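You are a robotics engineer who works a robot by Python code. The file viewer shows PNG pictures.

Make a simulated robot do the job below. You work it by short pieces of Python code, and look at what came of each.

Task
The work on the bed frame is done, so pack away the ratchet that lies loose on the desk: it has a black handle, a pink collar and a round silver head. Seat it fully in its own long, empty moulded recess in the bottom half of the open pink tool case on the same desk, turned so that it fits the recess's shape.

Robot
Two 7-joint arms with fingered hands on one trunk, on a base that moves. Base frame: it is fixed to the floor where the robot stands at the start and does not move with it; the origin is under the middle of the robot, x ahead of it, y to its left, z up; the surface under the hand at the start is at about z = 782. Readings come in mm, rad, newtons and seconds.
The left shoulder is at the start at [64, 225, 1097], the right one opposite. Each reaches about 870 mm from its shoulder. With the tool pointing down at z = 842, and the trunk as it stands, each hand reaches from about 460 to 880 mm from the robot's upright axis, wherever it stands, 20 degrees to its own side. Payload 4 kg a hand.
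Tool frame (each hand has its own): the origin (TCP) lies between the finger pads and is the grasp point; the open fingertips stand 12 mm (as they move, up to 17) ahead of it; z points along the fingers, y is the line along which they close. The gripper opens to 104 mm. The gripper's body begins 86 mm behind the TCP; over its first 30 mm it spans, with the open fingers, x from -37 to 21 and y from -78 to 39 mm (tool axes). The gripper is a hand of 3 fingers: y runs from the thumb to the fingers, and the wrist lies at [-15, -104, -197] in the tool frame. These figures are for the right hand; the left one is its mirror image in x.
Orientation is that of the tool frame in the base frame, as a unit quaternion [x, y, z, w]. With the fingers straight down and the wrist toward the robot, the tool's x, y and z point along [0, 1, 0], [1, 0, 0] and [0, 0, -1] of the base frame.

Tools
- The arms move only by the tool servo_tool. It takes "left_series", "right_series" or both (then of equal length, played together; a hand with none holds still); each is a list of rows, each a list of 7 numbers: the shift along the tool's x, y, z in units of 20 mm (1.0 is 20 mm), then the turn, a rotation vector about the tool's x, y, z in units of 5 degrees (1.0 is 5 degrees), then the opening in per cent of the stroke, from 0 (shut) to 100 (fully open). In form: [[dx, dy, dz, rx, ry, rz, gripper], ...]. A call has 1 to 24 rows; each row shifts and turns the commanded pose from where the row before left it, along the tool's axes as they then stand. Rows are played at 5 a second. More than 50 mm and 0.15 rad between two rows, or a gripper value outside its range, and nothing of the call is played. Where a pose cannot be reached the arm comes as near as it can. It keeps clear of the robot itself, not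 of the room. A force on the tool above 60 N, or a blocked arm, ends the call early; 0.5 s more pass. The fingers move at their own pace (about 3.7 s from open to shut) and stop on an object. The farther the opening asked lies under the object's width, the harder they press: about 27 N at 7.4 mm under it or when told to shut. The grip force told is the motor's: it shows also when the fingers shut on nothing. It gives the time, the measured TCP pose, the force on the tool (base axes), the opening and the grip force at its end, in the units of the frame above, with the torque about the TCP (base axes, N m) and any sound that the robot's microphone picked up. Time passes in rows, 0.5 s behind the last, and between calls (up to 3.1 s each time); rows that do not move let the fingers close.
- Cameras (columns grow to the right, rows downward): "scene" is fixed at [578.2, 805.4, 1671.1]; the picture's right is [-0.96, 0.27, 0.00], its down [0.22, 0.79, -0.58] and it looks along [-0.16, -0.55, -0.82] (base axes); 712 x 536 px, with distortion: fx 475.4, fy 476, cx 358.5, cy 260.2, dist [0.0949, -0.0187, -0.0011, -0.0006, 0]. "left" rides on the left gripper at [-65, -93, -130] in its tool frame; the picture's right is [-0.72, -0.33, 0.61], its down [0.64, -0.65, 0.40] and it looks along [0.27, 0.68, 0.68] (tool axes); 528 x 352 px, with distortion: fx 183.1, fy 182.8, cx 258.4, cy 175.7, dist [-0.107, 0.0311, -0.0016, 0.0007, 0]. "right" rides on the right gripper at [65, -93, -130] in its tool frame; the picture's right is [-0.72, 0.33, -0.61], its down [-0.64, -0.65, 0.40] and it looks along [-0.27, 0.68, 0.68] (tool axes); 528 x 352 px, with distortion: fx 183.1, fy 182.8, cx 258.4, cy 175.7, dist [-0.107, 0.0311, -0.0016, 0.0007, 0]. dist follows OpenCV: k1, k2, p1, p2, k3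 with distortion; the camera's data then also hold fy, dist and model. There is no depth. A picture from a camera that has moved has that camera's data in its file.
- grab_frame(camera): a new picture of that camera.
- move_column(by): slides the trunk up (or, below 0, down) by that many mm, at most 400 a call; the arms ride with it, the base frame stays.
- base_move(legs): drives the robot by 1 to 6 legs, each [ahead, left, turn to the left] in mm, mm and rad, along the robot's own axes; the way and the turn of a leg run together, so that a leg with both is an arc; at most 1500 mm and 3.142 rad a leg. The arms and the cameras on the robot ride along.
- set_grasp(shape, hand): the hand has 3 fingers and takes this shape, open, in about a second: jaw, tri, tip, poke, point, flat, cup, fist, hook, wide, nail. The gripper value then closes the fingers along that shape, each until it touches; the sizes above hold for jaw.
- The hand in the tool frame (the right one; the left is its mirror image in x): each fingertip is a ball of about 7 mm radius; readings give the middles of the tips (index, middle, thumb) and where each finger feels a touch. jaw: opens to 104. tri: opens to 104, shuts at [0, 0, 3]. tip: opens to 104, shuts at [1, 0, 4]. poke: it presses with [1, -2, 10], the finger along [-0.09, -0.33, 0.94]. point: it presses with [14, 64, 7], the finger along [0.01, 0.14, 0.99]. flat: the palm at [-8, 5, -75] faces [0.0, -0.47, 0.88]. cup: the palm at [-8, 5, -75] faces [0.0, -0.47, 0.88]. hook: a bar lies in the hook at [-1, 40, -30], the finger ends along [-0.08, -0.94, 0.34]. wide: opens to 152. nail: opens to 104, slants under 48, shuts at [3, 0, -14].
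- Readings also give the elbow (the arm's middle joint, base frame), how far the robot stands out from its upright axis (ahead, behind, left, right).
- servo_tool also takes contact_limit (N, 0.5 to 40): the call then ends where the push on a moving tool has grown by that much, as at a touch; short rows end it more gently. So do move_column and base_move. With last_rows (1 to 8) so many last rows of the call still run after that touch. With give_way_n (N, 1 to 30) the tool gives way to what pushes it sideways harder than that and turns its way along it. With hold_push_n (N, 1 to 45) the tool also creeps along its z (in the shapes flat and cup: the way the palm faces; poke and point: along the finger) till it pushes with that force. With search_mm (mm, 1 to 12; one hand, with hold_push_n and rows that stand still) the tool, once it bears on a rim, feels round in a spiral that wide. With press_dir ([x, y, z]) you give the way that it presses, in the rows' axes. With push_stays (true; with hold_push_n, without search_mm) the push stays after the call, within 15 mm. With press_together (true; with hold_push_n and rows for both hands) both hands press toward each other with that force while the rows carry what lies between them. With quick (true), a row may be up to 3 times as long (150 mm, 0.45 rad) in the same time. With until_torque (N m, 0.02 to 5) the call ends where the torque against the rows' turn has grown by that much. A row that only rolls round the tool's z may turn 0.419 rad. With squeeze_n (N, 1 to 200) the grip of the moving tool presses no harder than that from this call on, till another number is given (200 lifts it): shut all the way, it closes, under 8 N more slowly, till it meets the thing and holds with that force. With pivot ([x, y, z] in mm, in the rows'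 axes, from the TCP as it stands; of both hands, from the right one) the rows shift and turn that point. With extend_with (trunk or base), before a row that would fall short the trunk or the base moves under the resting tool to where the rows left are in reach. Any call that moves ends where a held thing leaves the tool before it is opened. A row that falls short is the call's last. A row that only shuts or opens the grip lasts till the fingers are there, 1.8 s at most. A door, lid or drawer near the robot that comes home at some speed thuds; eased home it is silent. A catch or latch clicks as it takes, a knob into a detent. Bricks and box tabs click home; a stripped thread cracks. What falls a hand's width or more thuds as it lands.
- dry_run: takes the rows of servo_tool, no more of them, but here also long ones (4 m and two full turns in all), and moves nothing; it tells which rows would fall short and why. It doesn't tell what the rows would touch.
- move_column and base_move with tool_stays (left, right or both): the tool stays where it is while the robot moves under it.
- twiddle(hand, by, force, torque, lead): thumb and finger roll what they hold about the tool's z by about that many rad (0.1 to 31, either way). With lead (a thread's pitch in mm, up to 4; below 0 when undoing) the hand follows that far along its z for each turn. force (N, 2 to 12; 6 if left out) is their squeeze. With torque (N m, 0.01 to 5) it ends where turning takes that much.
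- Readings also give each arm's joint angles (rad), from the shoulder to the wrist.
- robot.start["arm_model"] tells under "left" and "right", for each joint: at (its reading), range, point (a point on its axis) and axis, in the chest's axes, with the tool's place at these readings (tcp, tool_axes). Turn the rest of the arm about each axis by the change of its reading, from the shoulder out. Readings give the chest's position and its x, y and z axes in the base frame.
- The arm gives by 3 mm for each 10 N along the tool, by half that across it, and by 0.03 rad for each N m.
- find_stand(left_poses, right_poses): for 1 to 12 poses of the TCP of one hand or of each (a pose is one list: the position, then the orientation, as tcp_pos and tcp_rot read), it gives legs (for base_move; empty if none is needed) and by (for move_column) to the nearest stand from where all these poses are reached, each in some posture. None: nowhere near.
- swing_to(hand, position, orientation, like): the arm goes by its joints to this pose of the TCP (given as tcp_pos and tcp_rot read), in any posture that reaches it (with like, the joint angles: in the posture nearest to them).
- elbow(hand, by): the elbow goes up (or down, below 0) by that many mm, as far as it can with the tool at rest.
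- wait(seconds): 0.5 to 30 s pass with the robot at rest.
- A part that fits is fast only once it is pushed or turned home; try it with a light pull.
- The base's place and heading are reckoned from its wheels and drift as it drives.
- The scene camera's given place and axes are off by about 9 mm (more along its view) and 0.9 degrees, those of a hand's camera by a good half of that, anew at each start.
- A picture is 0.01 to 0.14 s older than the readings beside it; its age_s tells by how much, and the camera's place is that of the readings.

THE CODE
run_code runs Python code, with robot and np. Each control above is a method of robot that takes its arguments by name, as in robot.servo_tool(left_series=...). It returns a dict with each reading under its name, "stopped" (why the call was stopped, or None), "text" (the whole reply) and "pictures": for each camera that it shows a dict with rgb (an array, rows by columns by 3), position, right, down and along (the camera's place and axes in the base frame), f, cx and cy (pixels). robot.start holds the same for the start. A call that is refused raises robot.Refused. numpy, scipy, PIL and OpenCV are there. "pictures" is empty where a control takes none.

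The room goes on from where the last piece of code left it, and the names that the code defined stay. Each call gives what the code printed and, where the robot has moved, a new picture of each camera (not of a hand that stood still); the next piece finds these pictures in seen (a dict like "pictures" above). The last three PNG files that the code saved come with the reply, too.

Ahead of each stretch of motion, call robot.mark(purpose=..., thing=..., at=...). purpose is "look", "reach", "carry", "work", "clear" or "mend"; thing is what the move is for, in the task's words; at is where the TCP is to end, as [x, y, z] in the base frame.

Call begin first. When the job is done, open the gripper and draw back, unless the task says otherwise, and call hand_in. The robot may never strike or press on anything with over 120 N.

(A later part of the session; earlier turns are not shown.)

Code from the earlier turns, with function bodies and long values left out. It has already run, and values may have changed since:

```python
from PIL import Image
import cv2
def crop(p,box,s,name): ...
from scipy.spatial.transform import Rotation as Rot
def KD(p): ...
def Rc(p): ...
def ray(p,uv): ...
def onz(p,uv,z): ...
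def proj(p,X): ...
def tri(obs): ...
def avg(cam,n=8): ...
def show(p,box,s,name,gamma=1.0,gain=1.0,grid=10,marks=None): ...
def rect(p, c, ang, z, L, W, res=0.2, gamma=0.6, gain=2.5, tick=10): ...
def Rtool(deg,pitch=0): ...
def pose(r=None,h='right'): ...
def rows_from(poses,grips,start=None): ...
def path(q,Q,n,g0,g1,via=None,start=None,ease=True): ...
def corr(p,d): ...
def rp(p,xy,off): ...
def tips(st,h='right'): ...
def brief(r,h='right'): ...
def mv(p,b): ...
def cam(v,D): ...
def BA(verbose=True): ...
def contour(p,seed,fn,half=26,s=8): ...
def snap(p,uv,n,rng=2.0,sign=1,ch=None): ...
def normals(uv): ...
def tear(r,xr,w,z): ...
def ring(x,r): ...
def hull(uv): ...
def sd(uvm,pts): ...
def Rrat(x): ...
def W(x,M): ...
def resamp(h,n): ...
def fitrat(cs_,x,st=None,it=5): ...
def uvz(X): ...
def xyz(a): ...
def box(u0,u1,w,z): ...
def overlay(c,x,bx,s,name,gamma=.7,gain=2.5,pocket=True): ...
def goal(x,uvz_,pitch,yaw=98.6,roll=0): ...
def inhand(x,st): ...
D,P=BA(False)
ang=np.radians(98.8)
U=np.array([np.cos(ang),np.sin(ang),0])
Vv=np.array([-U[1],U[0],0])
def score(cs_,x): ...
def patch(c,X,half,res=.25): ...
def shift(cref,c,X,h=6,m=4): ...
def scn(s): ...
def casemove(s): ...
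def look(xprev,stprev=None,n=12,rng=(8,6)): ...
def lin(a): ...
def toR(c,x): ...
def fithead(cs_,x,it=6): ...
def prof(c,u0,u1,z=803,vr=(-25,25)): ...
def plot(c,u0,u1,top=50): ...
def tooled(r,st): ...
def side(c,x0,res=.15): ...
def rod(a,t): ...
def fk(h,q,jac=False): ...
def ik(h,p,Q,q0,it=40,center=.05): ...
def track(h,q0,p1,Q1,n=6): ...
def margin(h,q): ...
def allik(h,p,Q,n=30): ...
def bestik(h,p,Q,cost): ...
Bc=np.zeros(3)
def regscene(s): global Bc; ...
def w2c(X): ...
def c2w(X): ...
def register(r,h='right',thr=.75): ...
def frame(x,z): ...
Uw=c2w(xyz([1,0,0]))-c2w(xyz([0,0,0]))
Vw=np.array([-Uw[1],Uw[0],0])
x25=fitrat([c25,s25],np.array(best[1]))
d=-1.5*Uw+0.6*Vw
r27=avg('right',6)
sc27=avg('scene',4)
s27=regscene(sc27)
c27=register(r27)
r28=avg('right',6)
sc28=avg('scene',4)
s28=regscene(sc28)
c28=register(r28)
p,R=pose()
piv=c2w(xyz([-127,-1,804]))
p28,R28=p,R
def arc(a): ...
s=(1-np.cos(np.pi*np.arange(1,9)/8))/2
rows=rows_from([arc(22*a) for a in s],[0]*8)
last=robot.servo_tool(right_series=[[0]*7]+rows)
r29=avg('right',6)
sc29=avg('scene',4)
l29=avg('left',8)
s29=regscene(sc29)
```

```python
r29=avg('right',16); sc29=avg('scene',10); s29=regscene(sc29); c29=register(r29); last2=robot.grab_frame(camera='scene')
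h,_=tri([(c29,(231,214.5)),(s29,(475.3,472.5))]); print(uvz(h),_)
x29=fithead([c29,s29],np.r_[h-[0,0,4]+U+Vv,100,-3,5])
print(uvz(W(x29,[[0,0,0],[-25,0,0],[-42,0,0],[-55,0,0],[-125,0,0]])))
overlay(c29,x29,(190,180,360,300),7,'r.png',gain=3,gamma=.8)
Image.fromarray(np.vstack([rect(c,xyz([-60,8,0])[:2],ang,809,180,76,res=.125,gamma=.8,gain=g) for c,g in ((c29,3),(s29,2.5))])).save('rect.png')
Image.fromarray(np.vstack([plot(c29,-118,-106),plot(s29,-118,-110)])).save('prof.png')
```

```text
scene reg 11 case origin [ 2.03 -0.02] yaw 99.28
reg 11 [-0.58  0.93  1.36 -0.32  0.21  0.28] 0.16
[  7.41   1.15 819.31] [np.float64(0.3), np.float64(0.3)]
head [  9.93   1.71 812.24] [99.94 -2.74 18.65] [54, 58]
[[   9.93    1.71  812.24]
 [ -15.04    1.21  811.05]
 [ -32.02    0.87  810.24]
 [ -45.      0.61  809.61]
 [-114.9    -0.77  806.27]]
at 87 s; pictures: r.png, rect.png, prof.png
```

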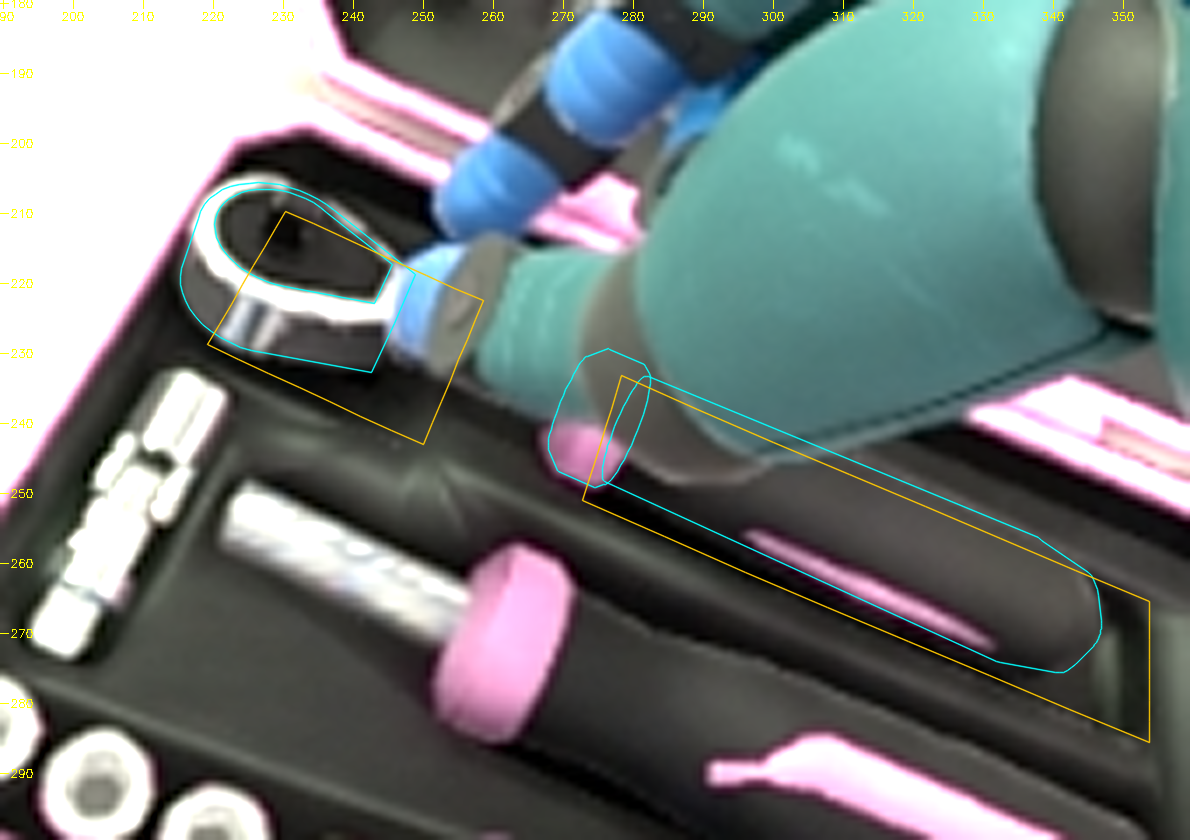

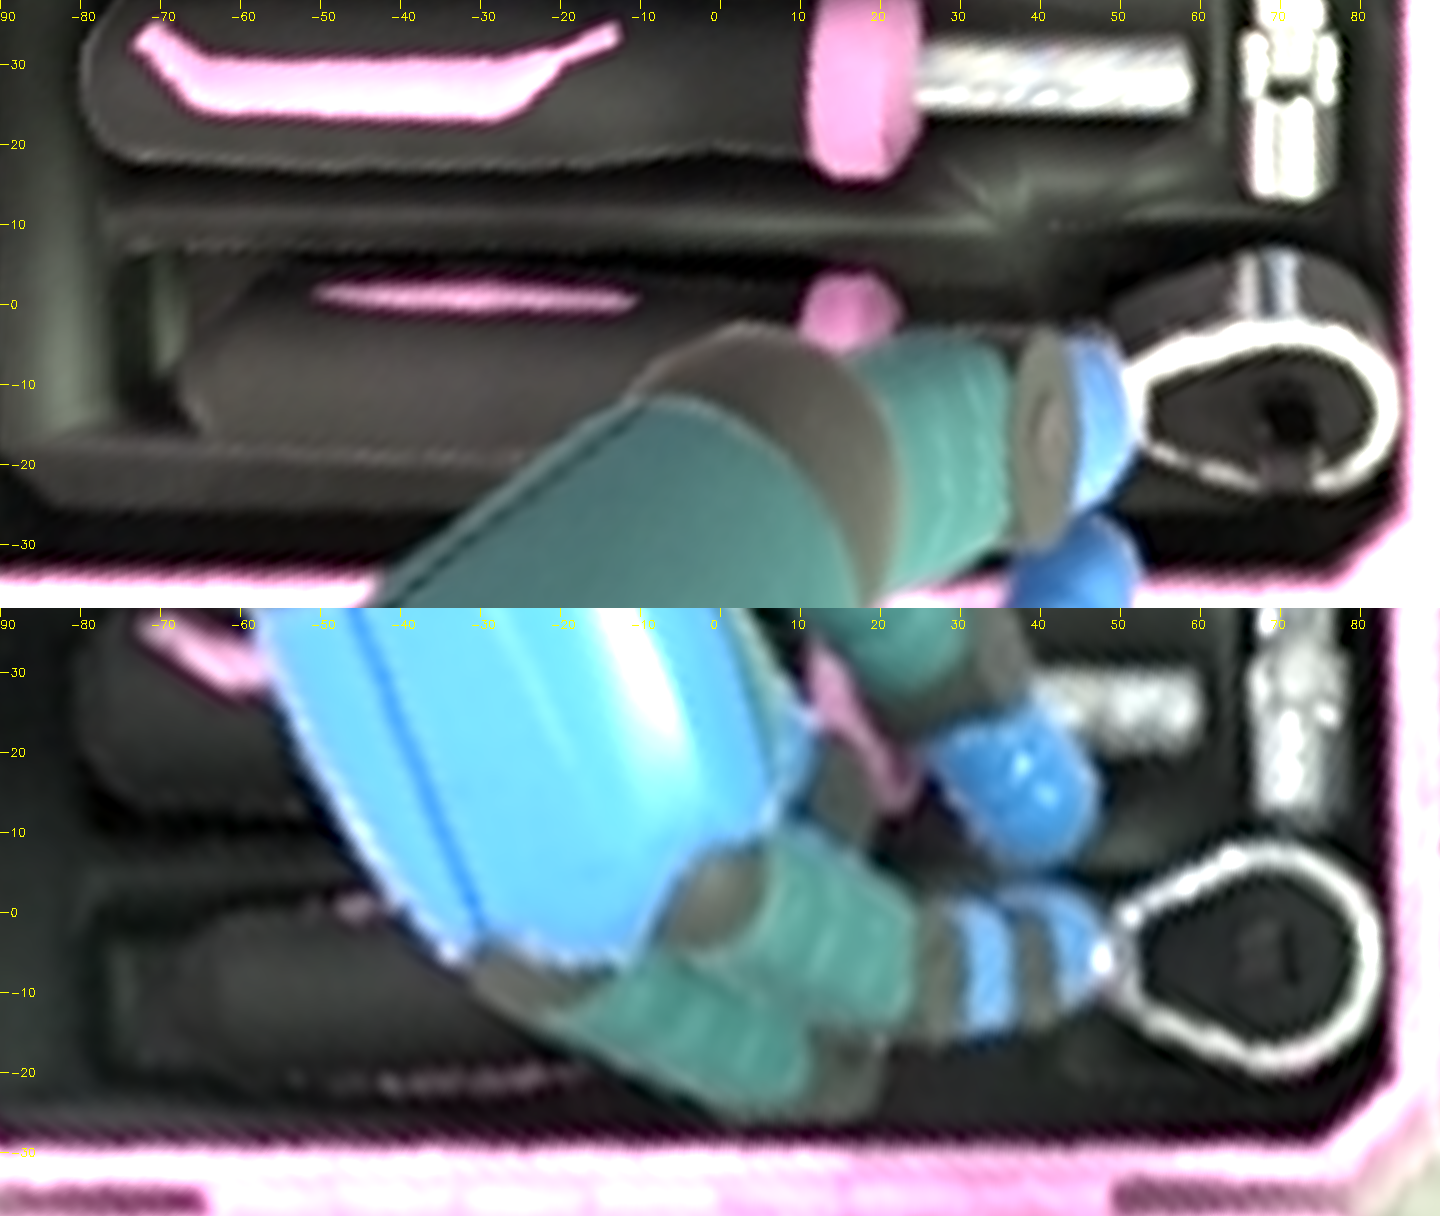

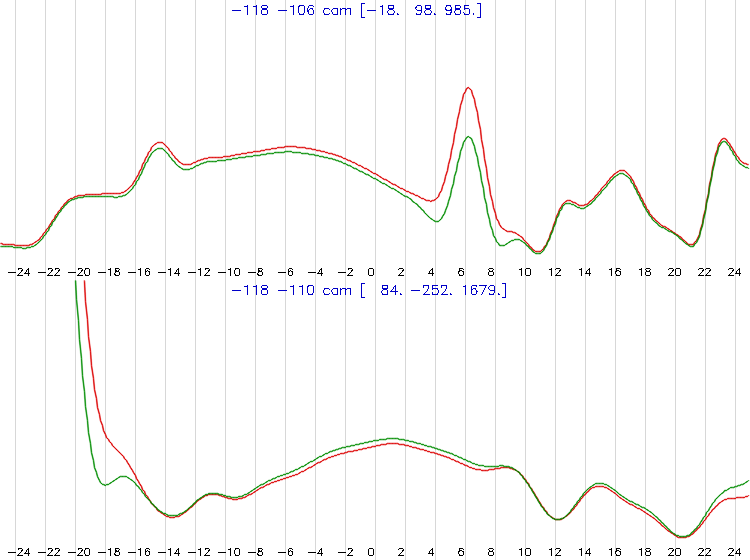

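```python
Uw=c2w(xyz([1,0,0]))-c2w(xyz([0,0,0])); Vw=np.array([-Uw[1],Uw[0],0])
p,R=pose(); off=np.array([-1.2,1.3,-.9])
Qn=Rot.from_rotvec(np.radians(-4)*Uw)*Rtool(100.8,4)
q=c2w(xyz(np.array([-56.8,1.2,830])-off))
robot.mark(purpose="mend",thing="ratchet (lift it out by the handle)",at=[float(a) for a in q-[0,0,16]])
last=robot.servo_tool(right_series=path(q+[0,0,20],Qn,7,20,50)); print(last['stopped'])
last=robot.set_grasp(shape='jaw',hand='right')
last=robot.servo_tool(right_series=path(q,Qn,14,15.5,15.5,ease=False)+[[0,0,0,0,0,0,15.5]]*2); brief(last)
st30=last; r30=avg('right',8); sc30=avg('scene',6)
s30=regscene(sc30); c30=register(r30)
print(uvz(w2c(tips(last))),uvz(c30['fix'](tips(last))))
x30=fitrat([c30,s30],x29); print(uvz(W(x30,[[0,0,0],[-25,0,0],[-42,0,0],[-55,0,0],[-68,0,0],[-125,0,0]])))
overlay(c30,x30,(170,140,320,270),8,'r.png',gain=2.5,gamma=.8)
```

```text
None
stopped: None
clock: 93.7
right_tcp_pos: [347.4, 633.6, 830.0]
right_tcp_rot: [0.639, 0.767, 0.007, 0.049]
right_contact_force: [0.2, -0.2, -0.7]
right_mean force: [-0.26, 0.49, -0.29]
right_torque: [0.02, 0.0, 0.01]
right_finger_gap: 16.6
right_gripper_force: 0.1
right_shape: jaw
right_fingertips: [[5.2, 15.4, 4.2], [-10.5, 15.4, 3.6], [0.3, -16.6, 3.3]]
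right_joint angles: [1.363, 0.349, -1.445, 2.103, 0.634, -1.749, 1.78]
right_elbow: [343.3, 309.6, 1052.5]
right joints allow a turn about the tool's z of: [1.222, -4.538]
robot x, y, heading: [-62.1, 529.8, 0.007]
stands out: [479.0, 318.0, 601.0, 306.0]
scene reg 8 case origin [2.09 0.01] yaw 99.31
reg 11 [ 0.64  0.2   0.33 -0.19  0.02  0.14] 0.54
[[-48.91 -15.47 826.61]
 [-64.54 -15.69 828.24]
 [-54.43  16.42 825.48]] [[-49.95 -15.35 826.56]
 [-65.58 -15.51 828.19]
 [-55.35  16.56 825.47]]
fit [335.79 694.74 811.96 100.43  -3.99  17.32] rms 0.2 [45, 26, 50, 15] [0.08 0.29 0.08 0.23]
[[  10.13    1.75  811.96]
 [ -14.8     1.04  810.23]
 [ -31.75    0.56  809.04]
 [ -44.72    0.19  808.14]
 [ -57.68   -0.18  807.23]
 [-114.52   -1.8   803.27]]
at 94 s; pictures: scene, right, r.png
```

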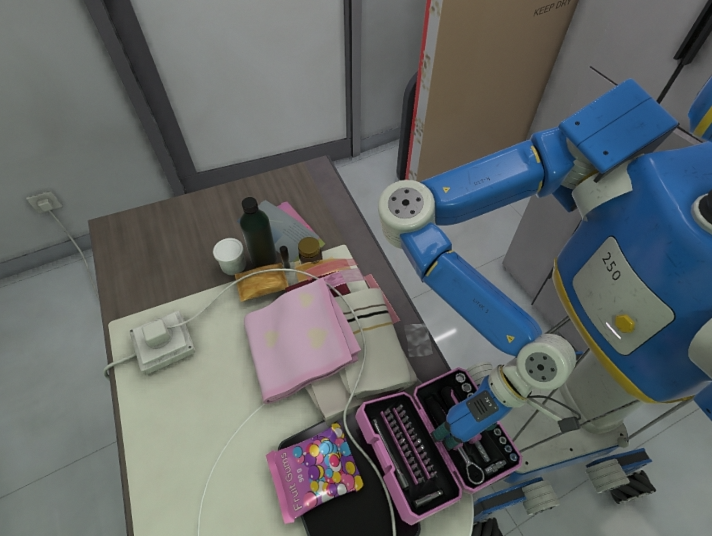

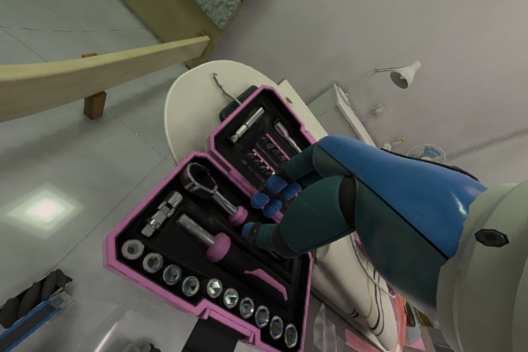

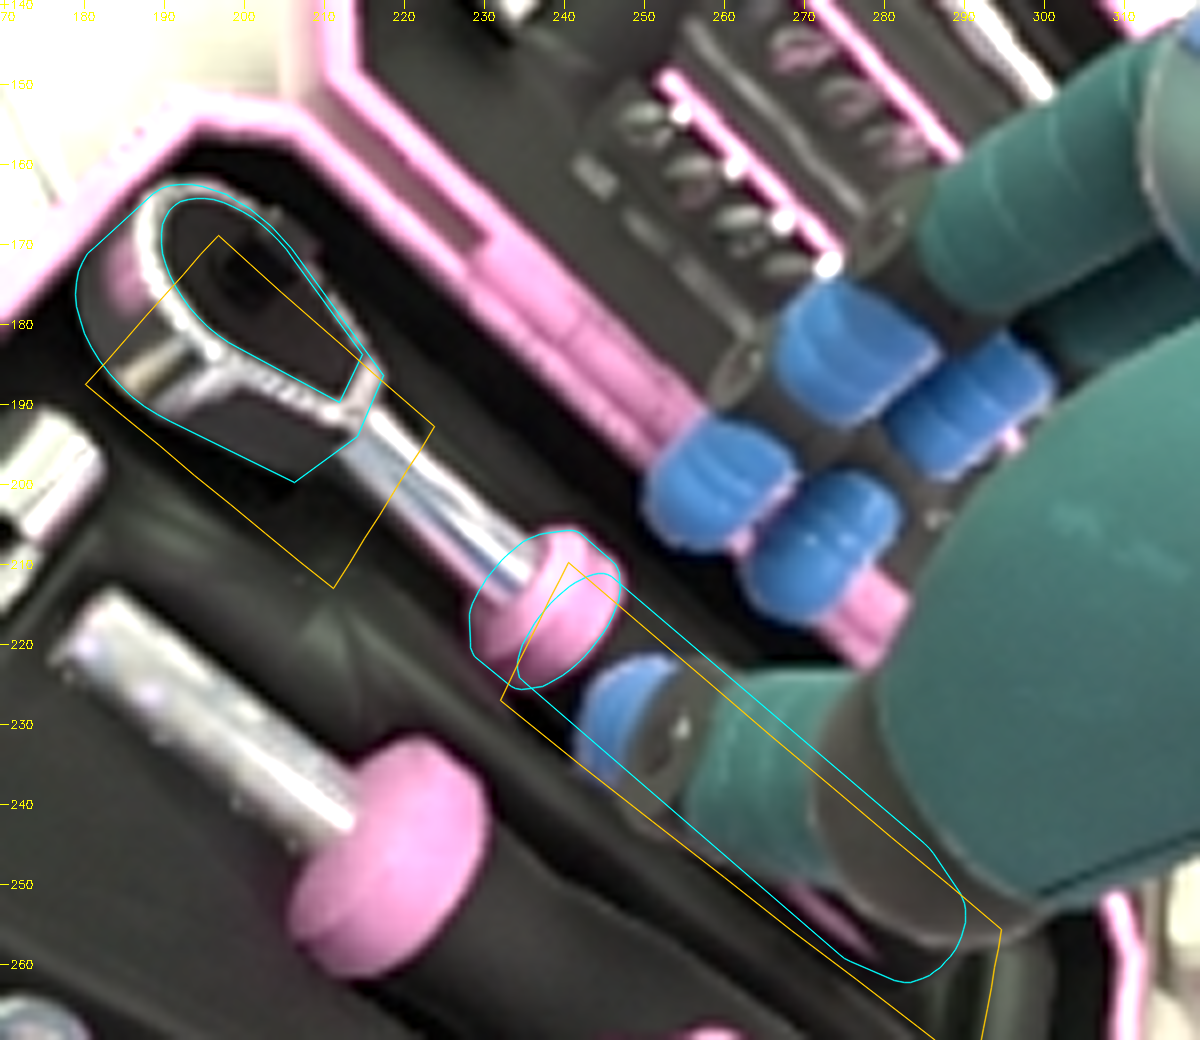

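```python
p,R=pose(); d=-4.5*Uw+0.5*Vw
last=robot.servo_tool(right_series=path(p+d+[0,0,-16.5],R,11,12.6,12.6,via=p+d+[0,0,-4],ease=False),contact_limit=5); brief(last)
st31=last; r31=avg('right',8); sc31=avg('scene',6)
s31=regscene(sc31); c31=register(r31)
print(uvz(w2c(tips(last))),uvz(c31['fix'](tips(last))))
x31=fitrat([c31,s31],x30); print(uvz(W(x31,[[0,0,0],[-55,0,0],[-68,0,0],[-125,0,0]])))
overlay(c31,x31,(170,140,320,270),8,'r.png',gain=2.5,gamma=.8)
```

```text
stopped: stopped in row 11 (right hand): the force on the tool changed by as much as was asked; the commanded pose now lies on the row's line, as far along as the tool got
clock: 96.7
right_tcp_pos: [349.0, 627.7, 816.8]
right_tcp_rot: [0.638, 0.768, 0.005, 0.052]
right_contact_force: [1.7, 0.0, 1.3]
right_torque: [0.03, -0.01, 0.02]
right_finger_gap: 13.8
right_gripper_force: 0.1
right_shape: jaw
right_fingertips: [[7.6, 14.0, 4.5], [-11.1, 14.6, 3.9], [-0.1, -14.7, 3.4]]
right_touch: [[6.8, 8.7, 7.1], [-11.2, 9.4, 6.9], -]
right_joint angles: [1.358, 0.36, -1.48, 2.107, 0.613, -1.728, 1.796]
right_elbow: [343.3, 305.1, 1043.0]
right joints allow a turn about the tool's z of: [1.222, -1.396]
robot x, y, heading: [-62.1, 529.8, 0.007]
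stands out: [479.0, 318.0, 601.0, 306.0]
stopped in row 11 (right hand): the force on the tool changed by as much as was asked; the commanded pose now lies on the row's line, as far along as the tool got
scene reg 10 case origin [2.03 0.07] yaw 99.31
reg 11 [ 0.18  1.72  1.05 -0.07  0.01  0.26] 0.87
[[-52.59 -14.73 812.8 ]
 [-71.17 -15.63 814.82]
 [-60.89  13.82 812.34]] [[-54.25 -14.29 811.44]
 [-72.85 -15.13 813.41]
 [-62.45  14.29 810.94]]
fit [335.95 694.89 811.99 100.02  -4.11  16.37] rms 0.26 [49, 26, 50, 16] [-0.01  0.34  0.1   0.09]
[[  10.26    1.57  811.99]
 [ -44.59    0.4   808.04]
 [ -57.55    0.12  807.11]
 [-114.39   -1.09  803.02]]
at 97 s; pictures: scene, right, r.png
```

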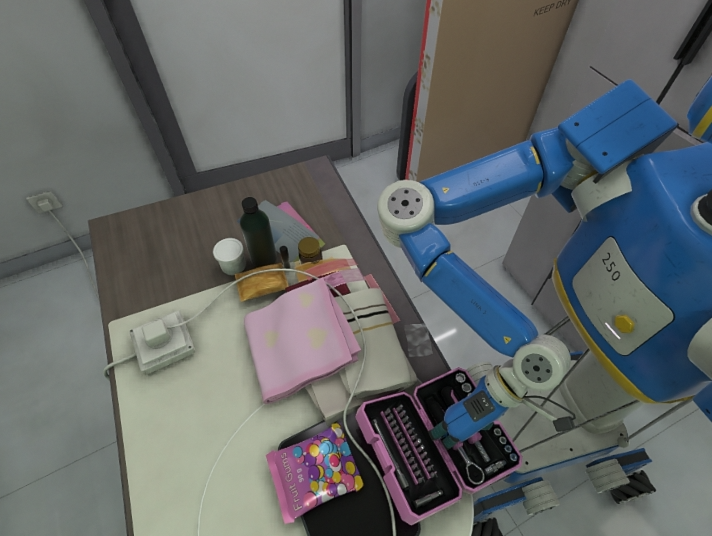

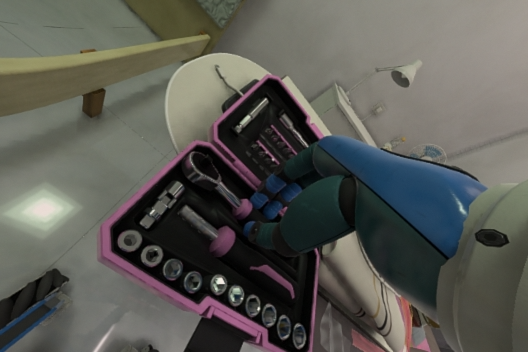

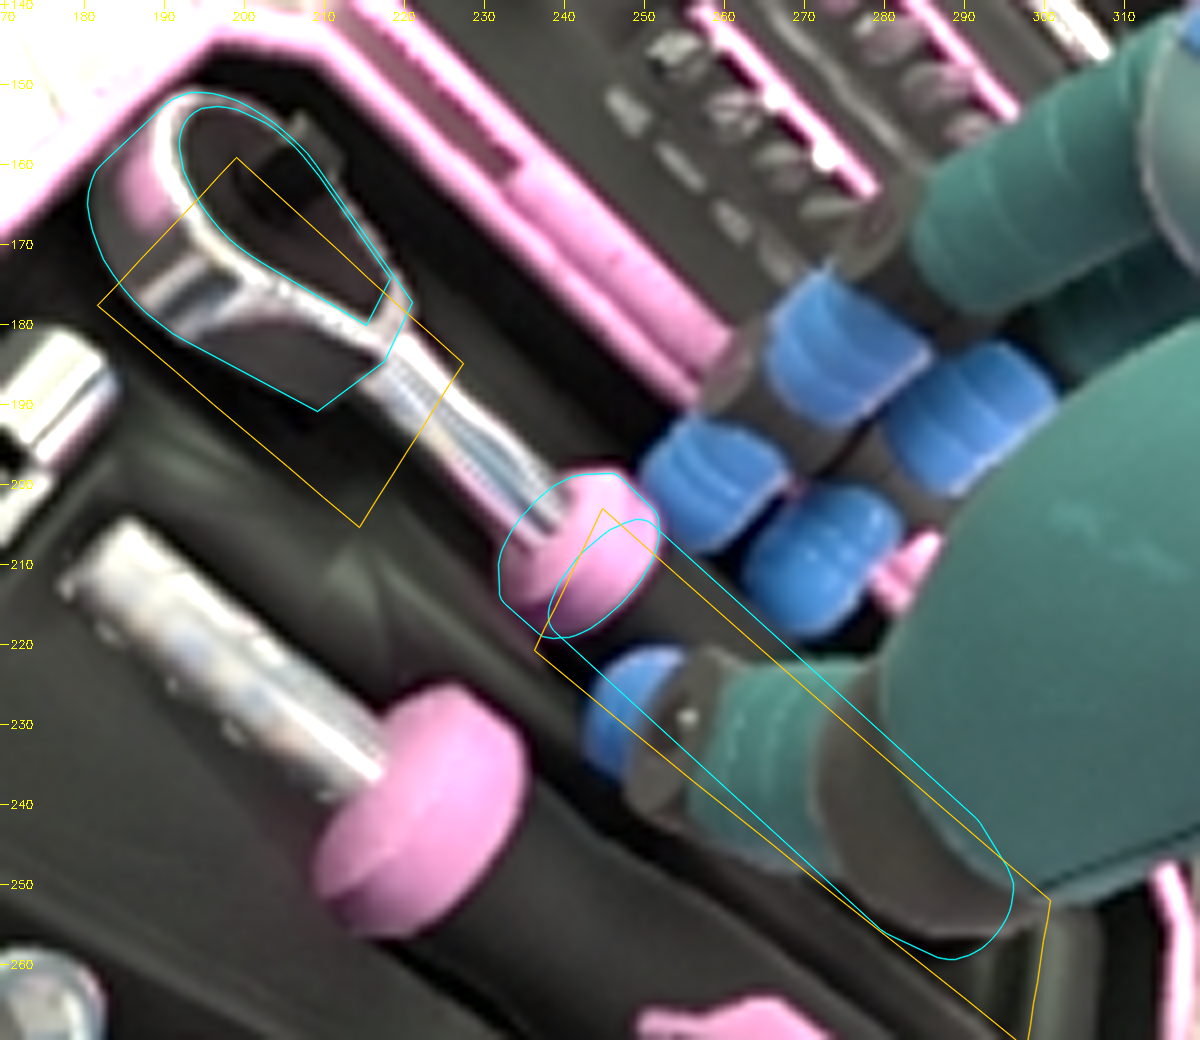

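```python
p,R=pose()
Q=Rot.from_rotvec(np.radians(-1.5)*Uw)*R
last=robot.servo_tool(right_series=[[0,0,0,0,0,0,16]]+path(p+[0,0,-4.2],Q,5,16,16,ease=False),contact_limit=9); brief(last)
st32=last; r32=avg('right',8); sc32=avg('scene',6)
s32=regscene(sc32); c32=register(r32)
print(uvz(w2c(tips(last))),uvz(c32['fix'](tips(last))))
x32=fitrat([c32,s32],x31); print(uvz(W(x32,[[0,0,0],[-55,0,0],[-68,0,0],[-125,0,0]])))
overlay(c32,x32,(170,140,320,270),8,'r.png',gain=2.5,gamma=.8)
```

```text
stopped: None
clock: 98.5
right_tcp_pos: [347.0, 628.5, 815.8]
right_tcp_rot: [0.637, 0.768, 0.014, 0.059]
right_contact_force: [-0.7, -0.5, 6.2]
right_torque: [-0.05, -0.13, 0.0]
right_finger_gap: 17.7
right_gripper_force: 0.0
right_shape: jaw
right_fingertips: [[7.6, 16.0, 3.9], [-11.0, 15.6, 3.9], [0.7, -15.8, 2.7]]
right_touch: [[6.7, 10.2, 6.0], [-10.9, 21.3, 5.5], -]
right_joint angles: [1.356, 0.353, -1.496, 2.11, 0.585, -1.737, 1.806]
right_elbow: [340.7, 306.9, 1044.1]
right joints allow a turn about the tool's z of: [1.222, -1.396]
robot x, y, heading: [-62.1, 529.8, 0.007]
stands out: [478.0, 318.0, 601.0, 306.0]
scene reg 9 case origin [2.02 0.07] yaw 99.29
reg 12 [-0.63  0.29 -0.33 -0.12  0.19  0.29] 0.74
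[[-51.31 -14.91 812.92]
 [-69.87 -14.89 814.24]
 [-58.98  16.71 811.54]] [[-51.54 -14.2  812.77]
 [-70.1  -14.06 814.07]
 [-59.02  17.46 811.31]]
fit [336.11 694.84 811.91 100.09  -3.82  16.25] rms 0.21 [48, 26, 50, 17] [-0.02  0.31  0.12  0.17]
[[  10.18    1.42  811.91]
 [ -44.68    0.18  808.25]
 [ -57.65   -0.11  807.38]
 [-114.51   -1.39  803.58]]
at 98 s; pictures: scene, right, r.png
```

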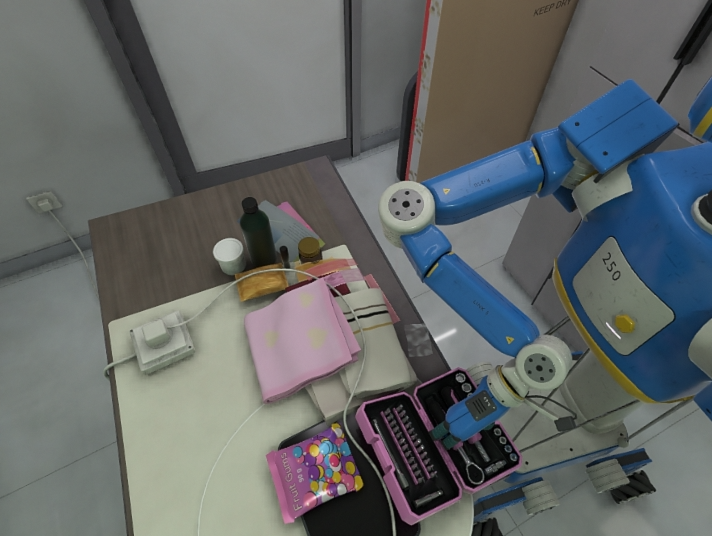

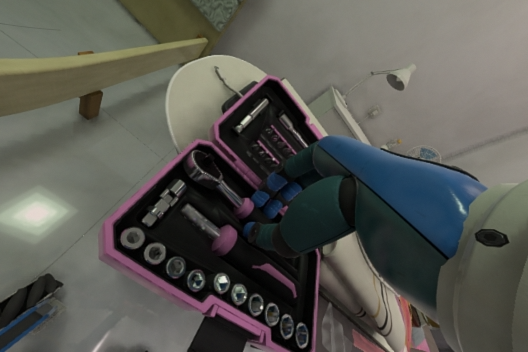

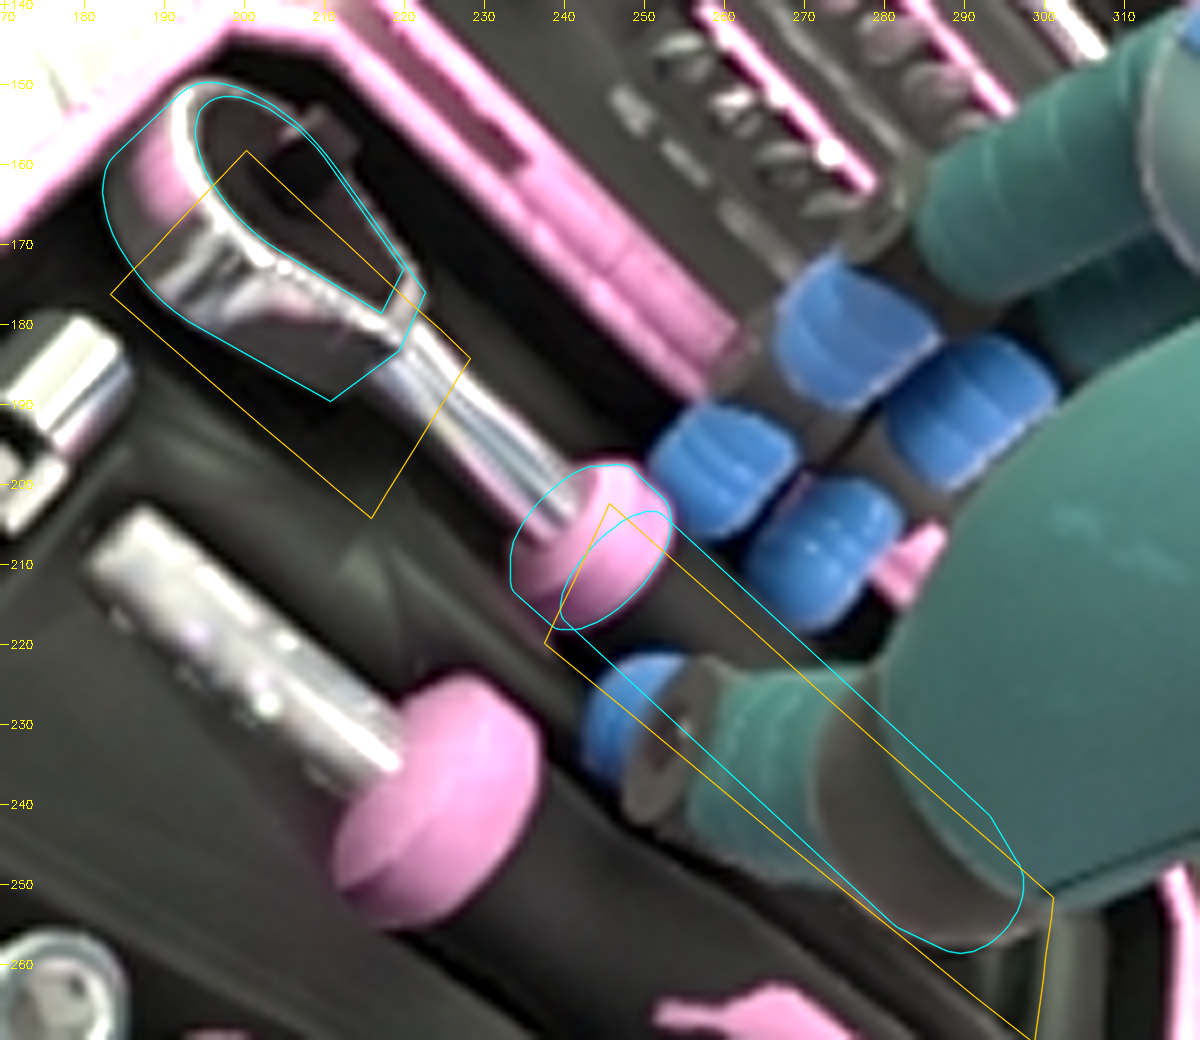

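```python
p,R=pose()
Qn=Rot.from_rotvec(np.radians(-2)*Uw)*Rtool(100.8,-4)
q=c2w(xyz([-18,0,850]))
robot.mark(purpose="mend",thing="ratchet (lift it out by the neck)",at=[float(a) for a in c2w(xyz([-18,0,797]))])
last=robot.servo_tool(right_series=path(q,Qn,7,16,16,via=p+[0,0,38])); print(last['stopped'])
last=robot.set_grasp(shape='nail',hand='right')
last=robot.servo_tool(right_series=path(q-[0,0,14],Qn,16,11,11,via=q,ease=False)+[[0,0,0,0,0,0,11]]*2); brief(last)
st33=last; r33=avg('right',8); sc33=avg('scene',6); l33=avg('left',8)
s33=regscene(sc33); c33=register(r33)
print(uvz(w2c(tips(last))),uvz(c33['fix'](tips(last))))
overlay(c33,x32,(190,160,320,280),9,'r.png',gain=2.5,gamma=.8)
def vplane(c,u0,res=.15,zr=(790,890)):
    vs=np.arange(-55,55,res);zs=np.arange(zr[1],zr[0],-res);A,B=np.meshgrid(vs,zs)
    uv=proj(c,xyz(np.stack([0*A+u0,A,B],-1).reshape(-1,3))).reshape(A.shape+(2,)).astype(np.float32)
    im=(np.clip(cv2.remap(np.array(c['rgb'],np.float32),uv[...,0],uv[...,1],cv2.INTER_CUBIC)/255*1.8,0,1)**.7*255).astype(np.uint8).copy()
    for t in range(-50,51,10):
        cv2.putText(im,str(t),(int((t+55)/res)-8,14),0,.38,(255,255,0))
        for s in range(zr[0],zr[1],10): cv2.circle(im,(int((t+55)/res),int((zr[1]-s)/res)),1,(255,255,0),-1);cv2.putText(im,str(s),(2,int((zr[1]-s)/res)+4),0,.38,(255,255,0))
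    return im
Image.fromarray(vplane(mv(corr(l33,D['left']),Bc),uvz(w2c(tips(last)))[0,0])).save('l.png')
show(l33,(430,0,528,130),8,'l2.png',gain=2,gamma=.8)
```

```text
None
stopped: None
clock: 106.8
right_tcp_pos: [339.7, 670.4, 835.3]
right_tcp_rot: [0.637, 0.77, 0.037, -0.016]
right_contact_force: [0.0, 0.2, 0.0]
right_mean force: [0.04, -0.07, 0.03]
right_torque: [0.0, -0.01, 0.03]
right_finger_gap: 11.2
right_gripper_force: 0.1
right_shape: nail
right_fingertips: [[2.8, 13.1, -13.0], [-8.8, -4.1, -47.0], [2.8, -13.1, -15.5]]
right_joint angles: [1.34, 0.318, -1.393, 2.068, 0.639, -1.658, 1.813]
right_elbow: [344.0, 320.1, 1039.2]
right joints allow a turn about the tool's z of: [1.396, -1.396]
robot x, y, heading: [-62.1, 529.8, 0.007]
stands out: [478.0, 318.0, 601.0, 306.0]
scene reg 8 case origin [ 1.94 -0.04] yaw 99.24
reg 10 [-0.38  2.02  0.81 -0.08  0.06  0.42] 0.19
[[-14.27 -10.78 848.94]
 [-28.75   7.25 881.37]
 [-15.12  15.48 850.47]] [[-15.56  -9.74 847.12]
 [-30.06   8.42 879.47]
 [-16.26  16.53 848.62]]
at 107 s; pictures: scene, right, r.png, l.png, l2.png
```

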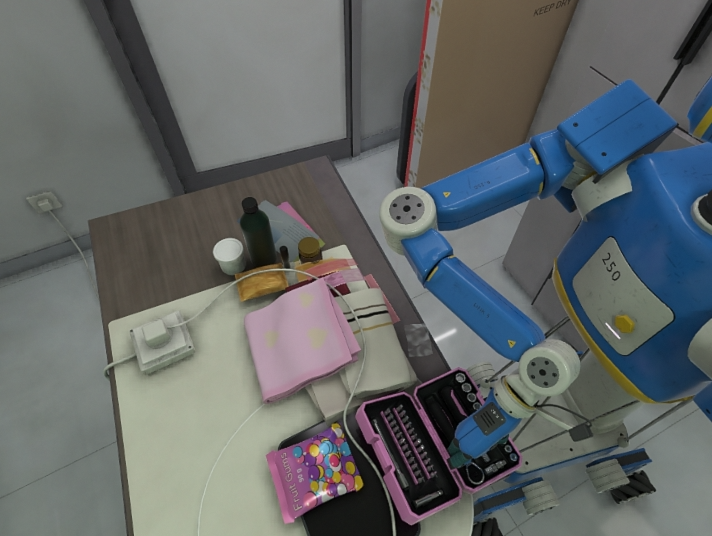

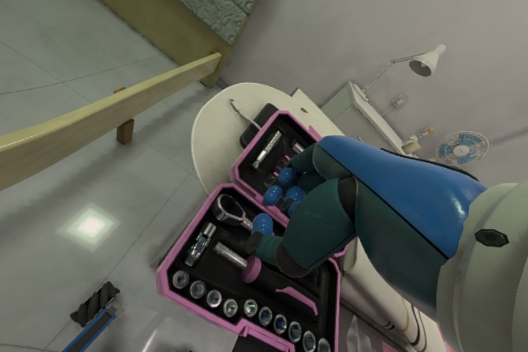

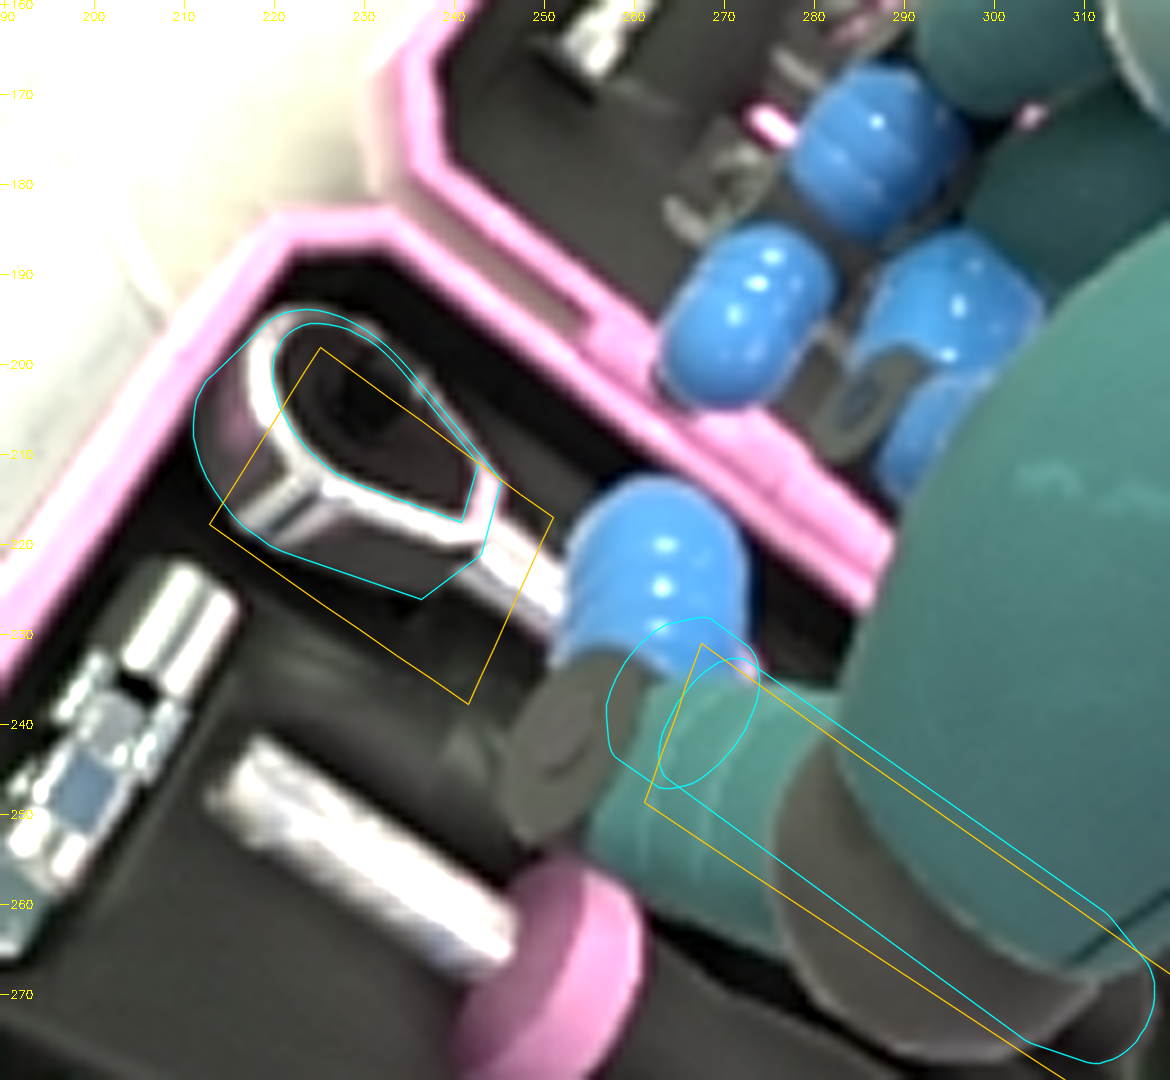

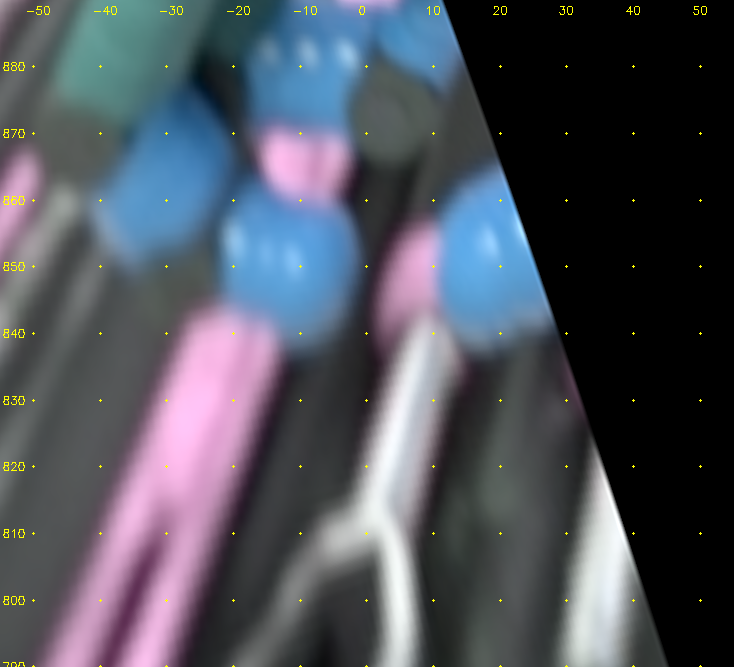

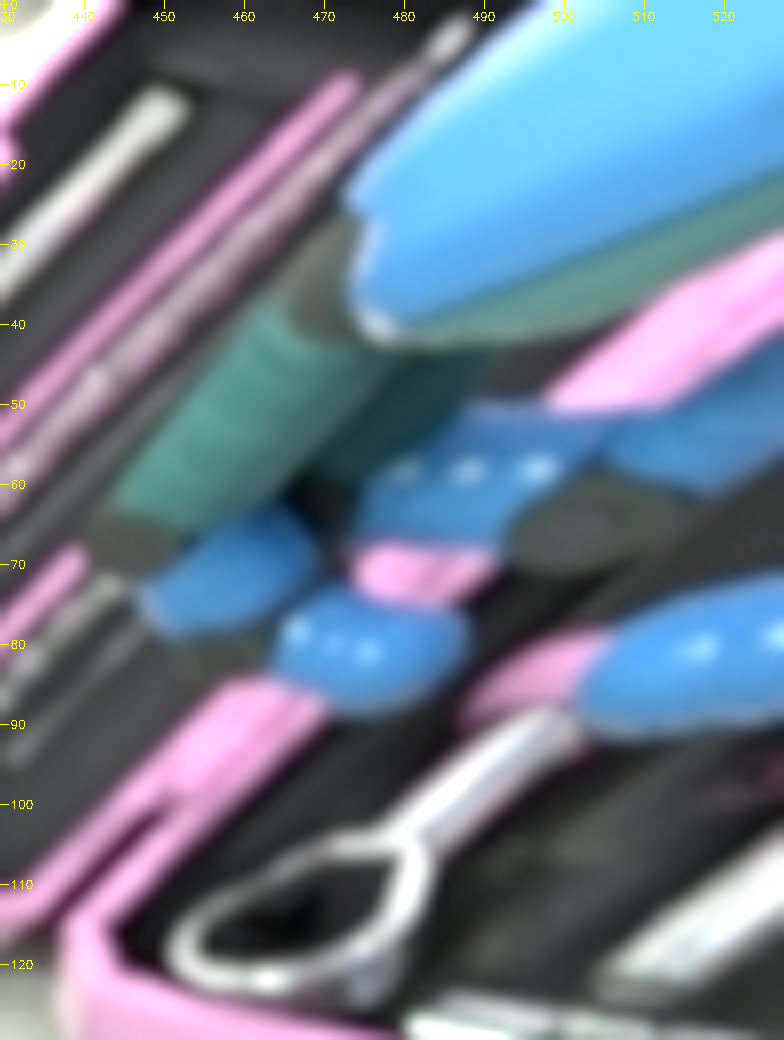

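```python
p,R=pose(); off=np.array([-1.0,1.2,0])
Qn=Rot.from_rotvec(np.radians(-0.5)*Uw)*Rtool(100.8,-4)
last=robot.servo_tool(right_series=path(p+[0,0,12],Qn,3,11,11))
last=robot.set_grasp(shape='tip',hand='right')
q=c2w(xyz(np.array([-17.5,1.0,829])-off))
last=robot.servo_tool(right_series=path(q,Qn,16,12.5,12.5,via=q+[0,0,18],ease=False)+[[0,0,0,0,0,0,12.5]]*2); brief(last)
st34=last; r34=avg('right',6); sc34=avg('scene',4); l34=avg('left',6)
s34=regscene(sc34); c34=register(r34)
print(uvz(w2c(tips(last))),uvz(c34['fix'](tips(last))))
overlay(c34,x32,(190,160,320,280),9,'r.png',gain=2.5,gamma=.8)
Image.fromarray(vplane(mv(corr(l34,D['left']),Bc),uvz(w2c(tips(last)))[0,0])).save('l.png')
```

```text
stopped: None
clock: 114.1
right_tcp_pos: [340.8, 670.5, 828.8]
right_tcp_rot: [0.638, 0.77, 0.025, -0.025]
right_contact_force: [0.0, 0.3, 0.3]
right_mean force: [-0.31, -0.12, -0.2]
right_torque: [0.0, 0.02, -0.05]
right_finger_gap: 12.0
right_gripper_force: 0.0
right_shape: tip
right_fingertips: [[1.3, 13.3, 3.9], [-8.8, -4.1, -47.0], [-0.3, -14.1, 3.5]]
right_joint angles: [1.323, 0.321, -1.386, 2.049, 0.654, -1.642, 1.791]
right_elbow: [341.2, 315.9, 1034.7]
right joints allow a turn about the tool's z of: [1.396, -1.396]
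robot x, y, heading: [-62.1, 529.8, 0.007]
stands out: [476.0, 318.0, 601.0, 305.0]
scene reg 8 case origin [ 1.9 -0. ] yaw 99.27
reg 10 [-0.15  1.52  0.6  -0.11  0.26  0.26] 0.19
[[-14.58 -12.63 825.09]
 [-28.67   4.75 875.04]
 [-16.89  14.72 825.19]] [[-16.23 -11.99 824.16]
 [-30.2    5.6  874.07]
 [-18.37  15.38 824.2 ]]
at 114 s; pictures: scene, right, r.png, l.png
```

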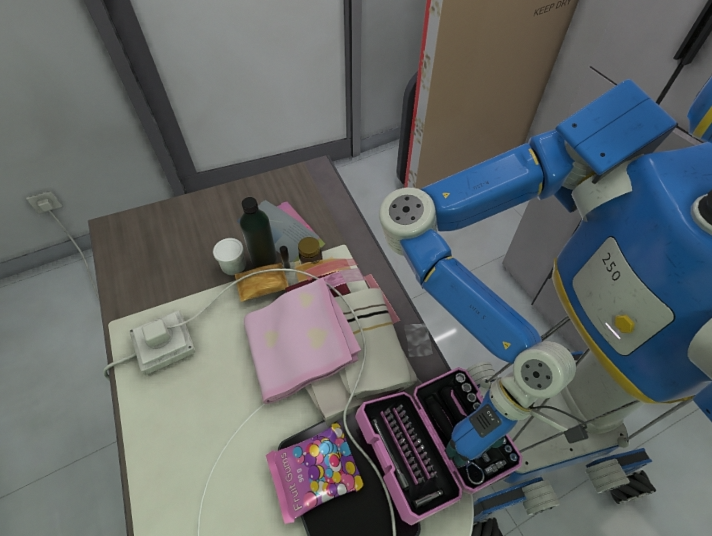

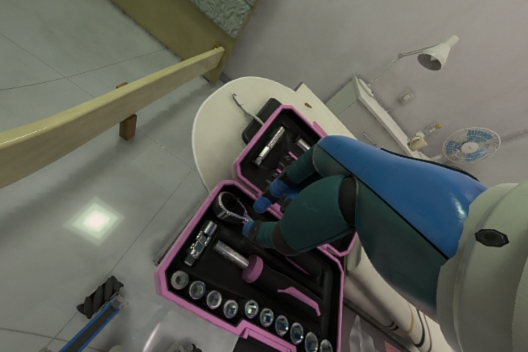

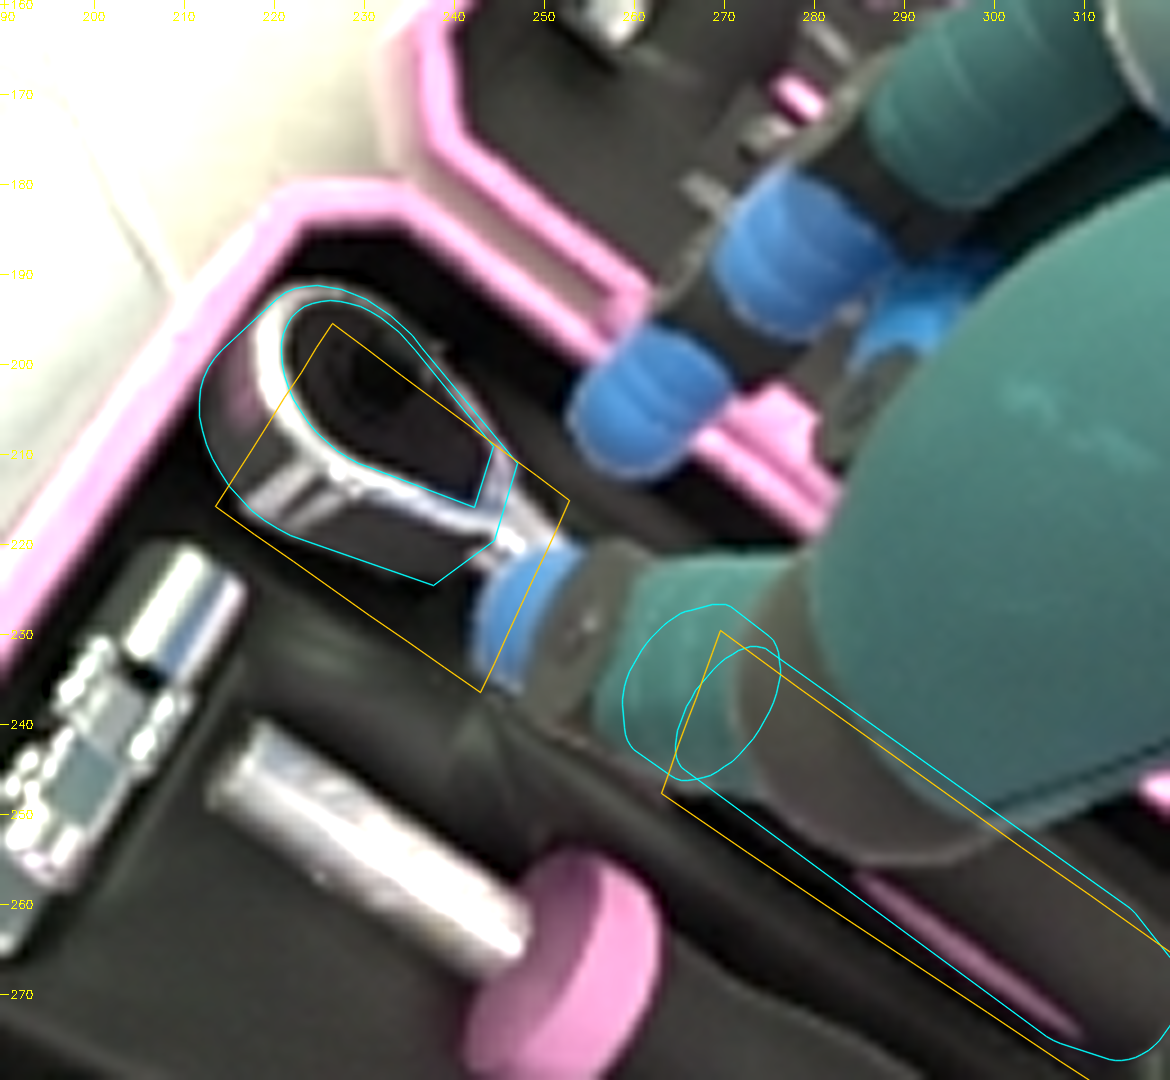

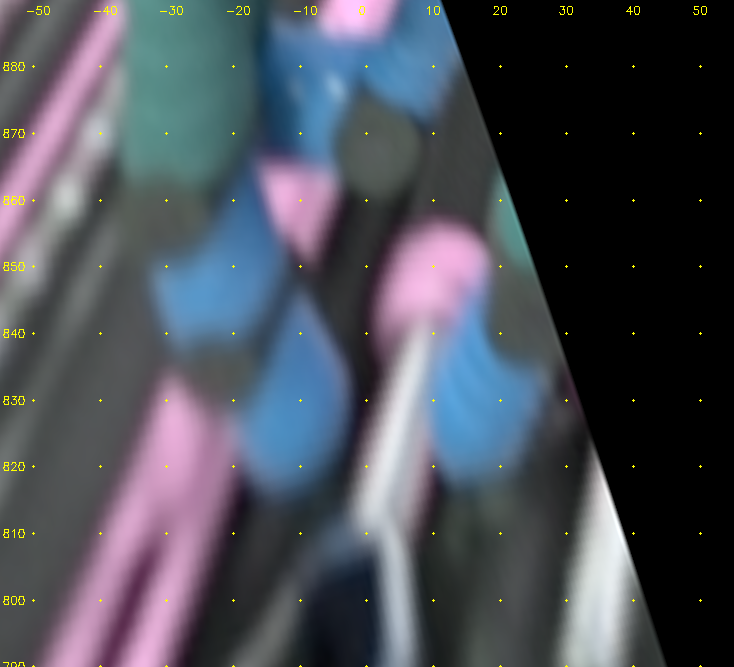

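```python
p,R=pose()
last=robot.servo_tool(right_series=path(p-0.3*Vw+[0,0,-18],R,12,12.5,12.5,via=p+[0,0,-14],ease=False),contact_limit=5); brief(last)
st35=last; r35=avg('right',6); sc35=avg('scene',4)
s35=regscene(sc35); c35=register(r35)
print(uvz(w2c(tips(last))),uvz(c35['fix'](tips(last))))
overlay(c35,x32,(190,160,320,280),9,'r.png',gain=2.5,gamma=.8)
```

```text
stopped: None
clock: 116.8
right_tcp_pos: [340.3, 670.6, 812.6]
right_tcp_rot: [0.637, 0.77, 0.025, -0.025]
right_contact_force: [0.2, 0.1, 2.4]
right_torque: [0.04, 0.03, -0.05]
right_finger_gap: 12.0
right_gripper_force: 0.0
right_shape: tip
right_fingertips: [[1.3, 13.3, 3.9], [-8.8, -4.1, -47.0], [-0.3, -14.1, 3.5]]
right_touch: [-, -, [4.0, -17.2, 11.9]]
right_joint angles: [1.307, 0.314, -1.426, 2.032, 0.621, -1.613, 1.805]
right_elbow: [338.4, 313.6, 1030.2]
right joints allow a turn about the tool's z of: [1.396, -1.222]
robot x, y, heading: [-62.1, 529.8, 0.007]
stands out: [475.0, 318.0, 601.0, 305.0]
scene reg 8 case origin [1.95 0.09] yaw 99.31
reg 10 [ 0.11  1.98 -0.32 -0.02  0.05  0.24] 0.16
[[-14.44 -12.23 808.89]
 [-28.55   5.14 858.84]
 [-16.77  15.12 808.99]] [[-15.75 -10.75 808.29]
 [-29.91   6.74 858.18]
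 [-17.99  16.61 808.35]]
at 117 s; pictures: scene, right, r.png
```

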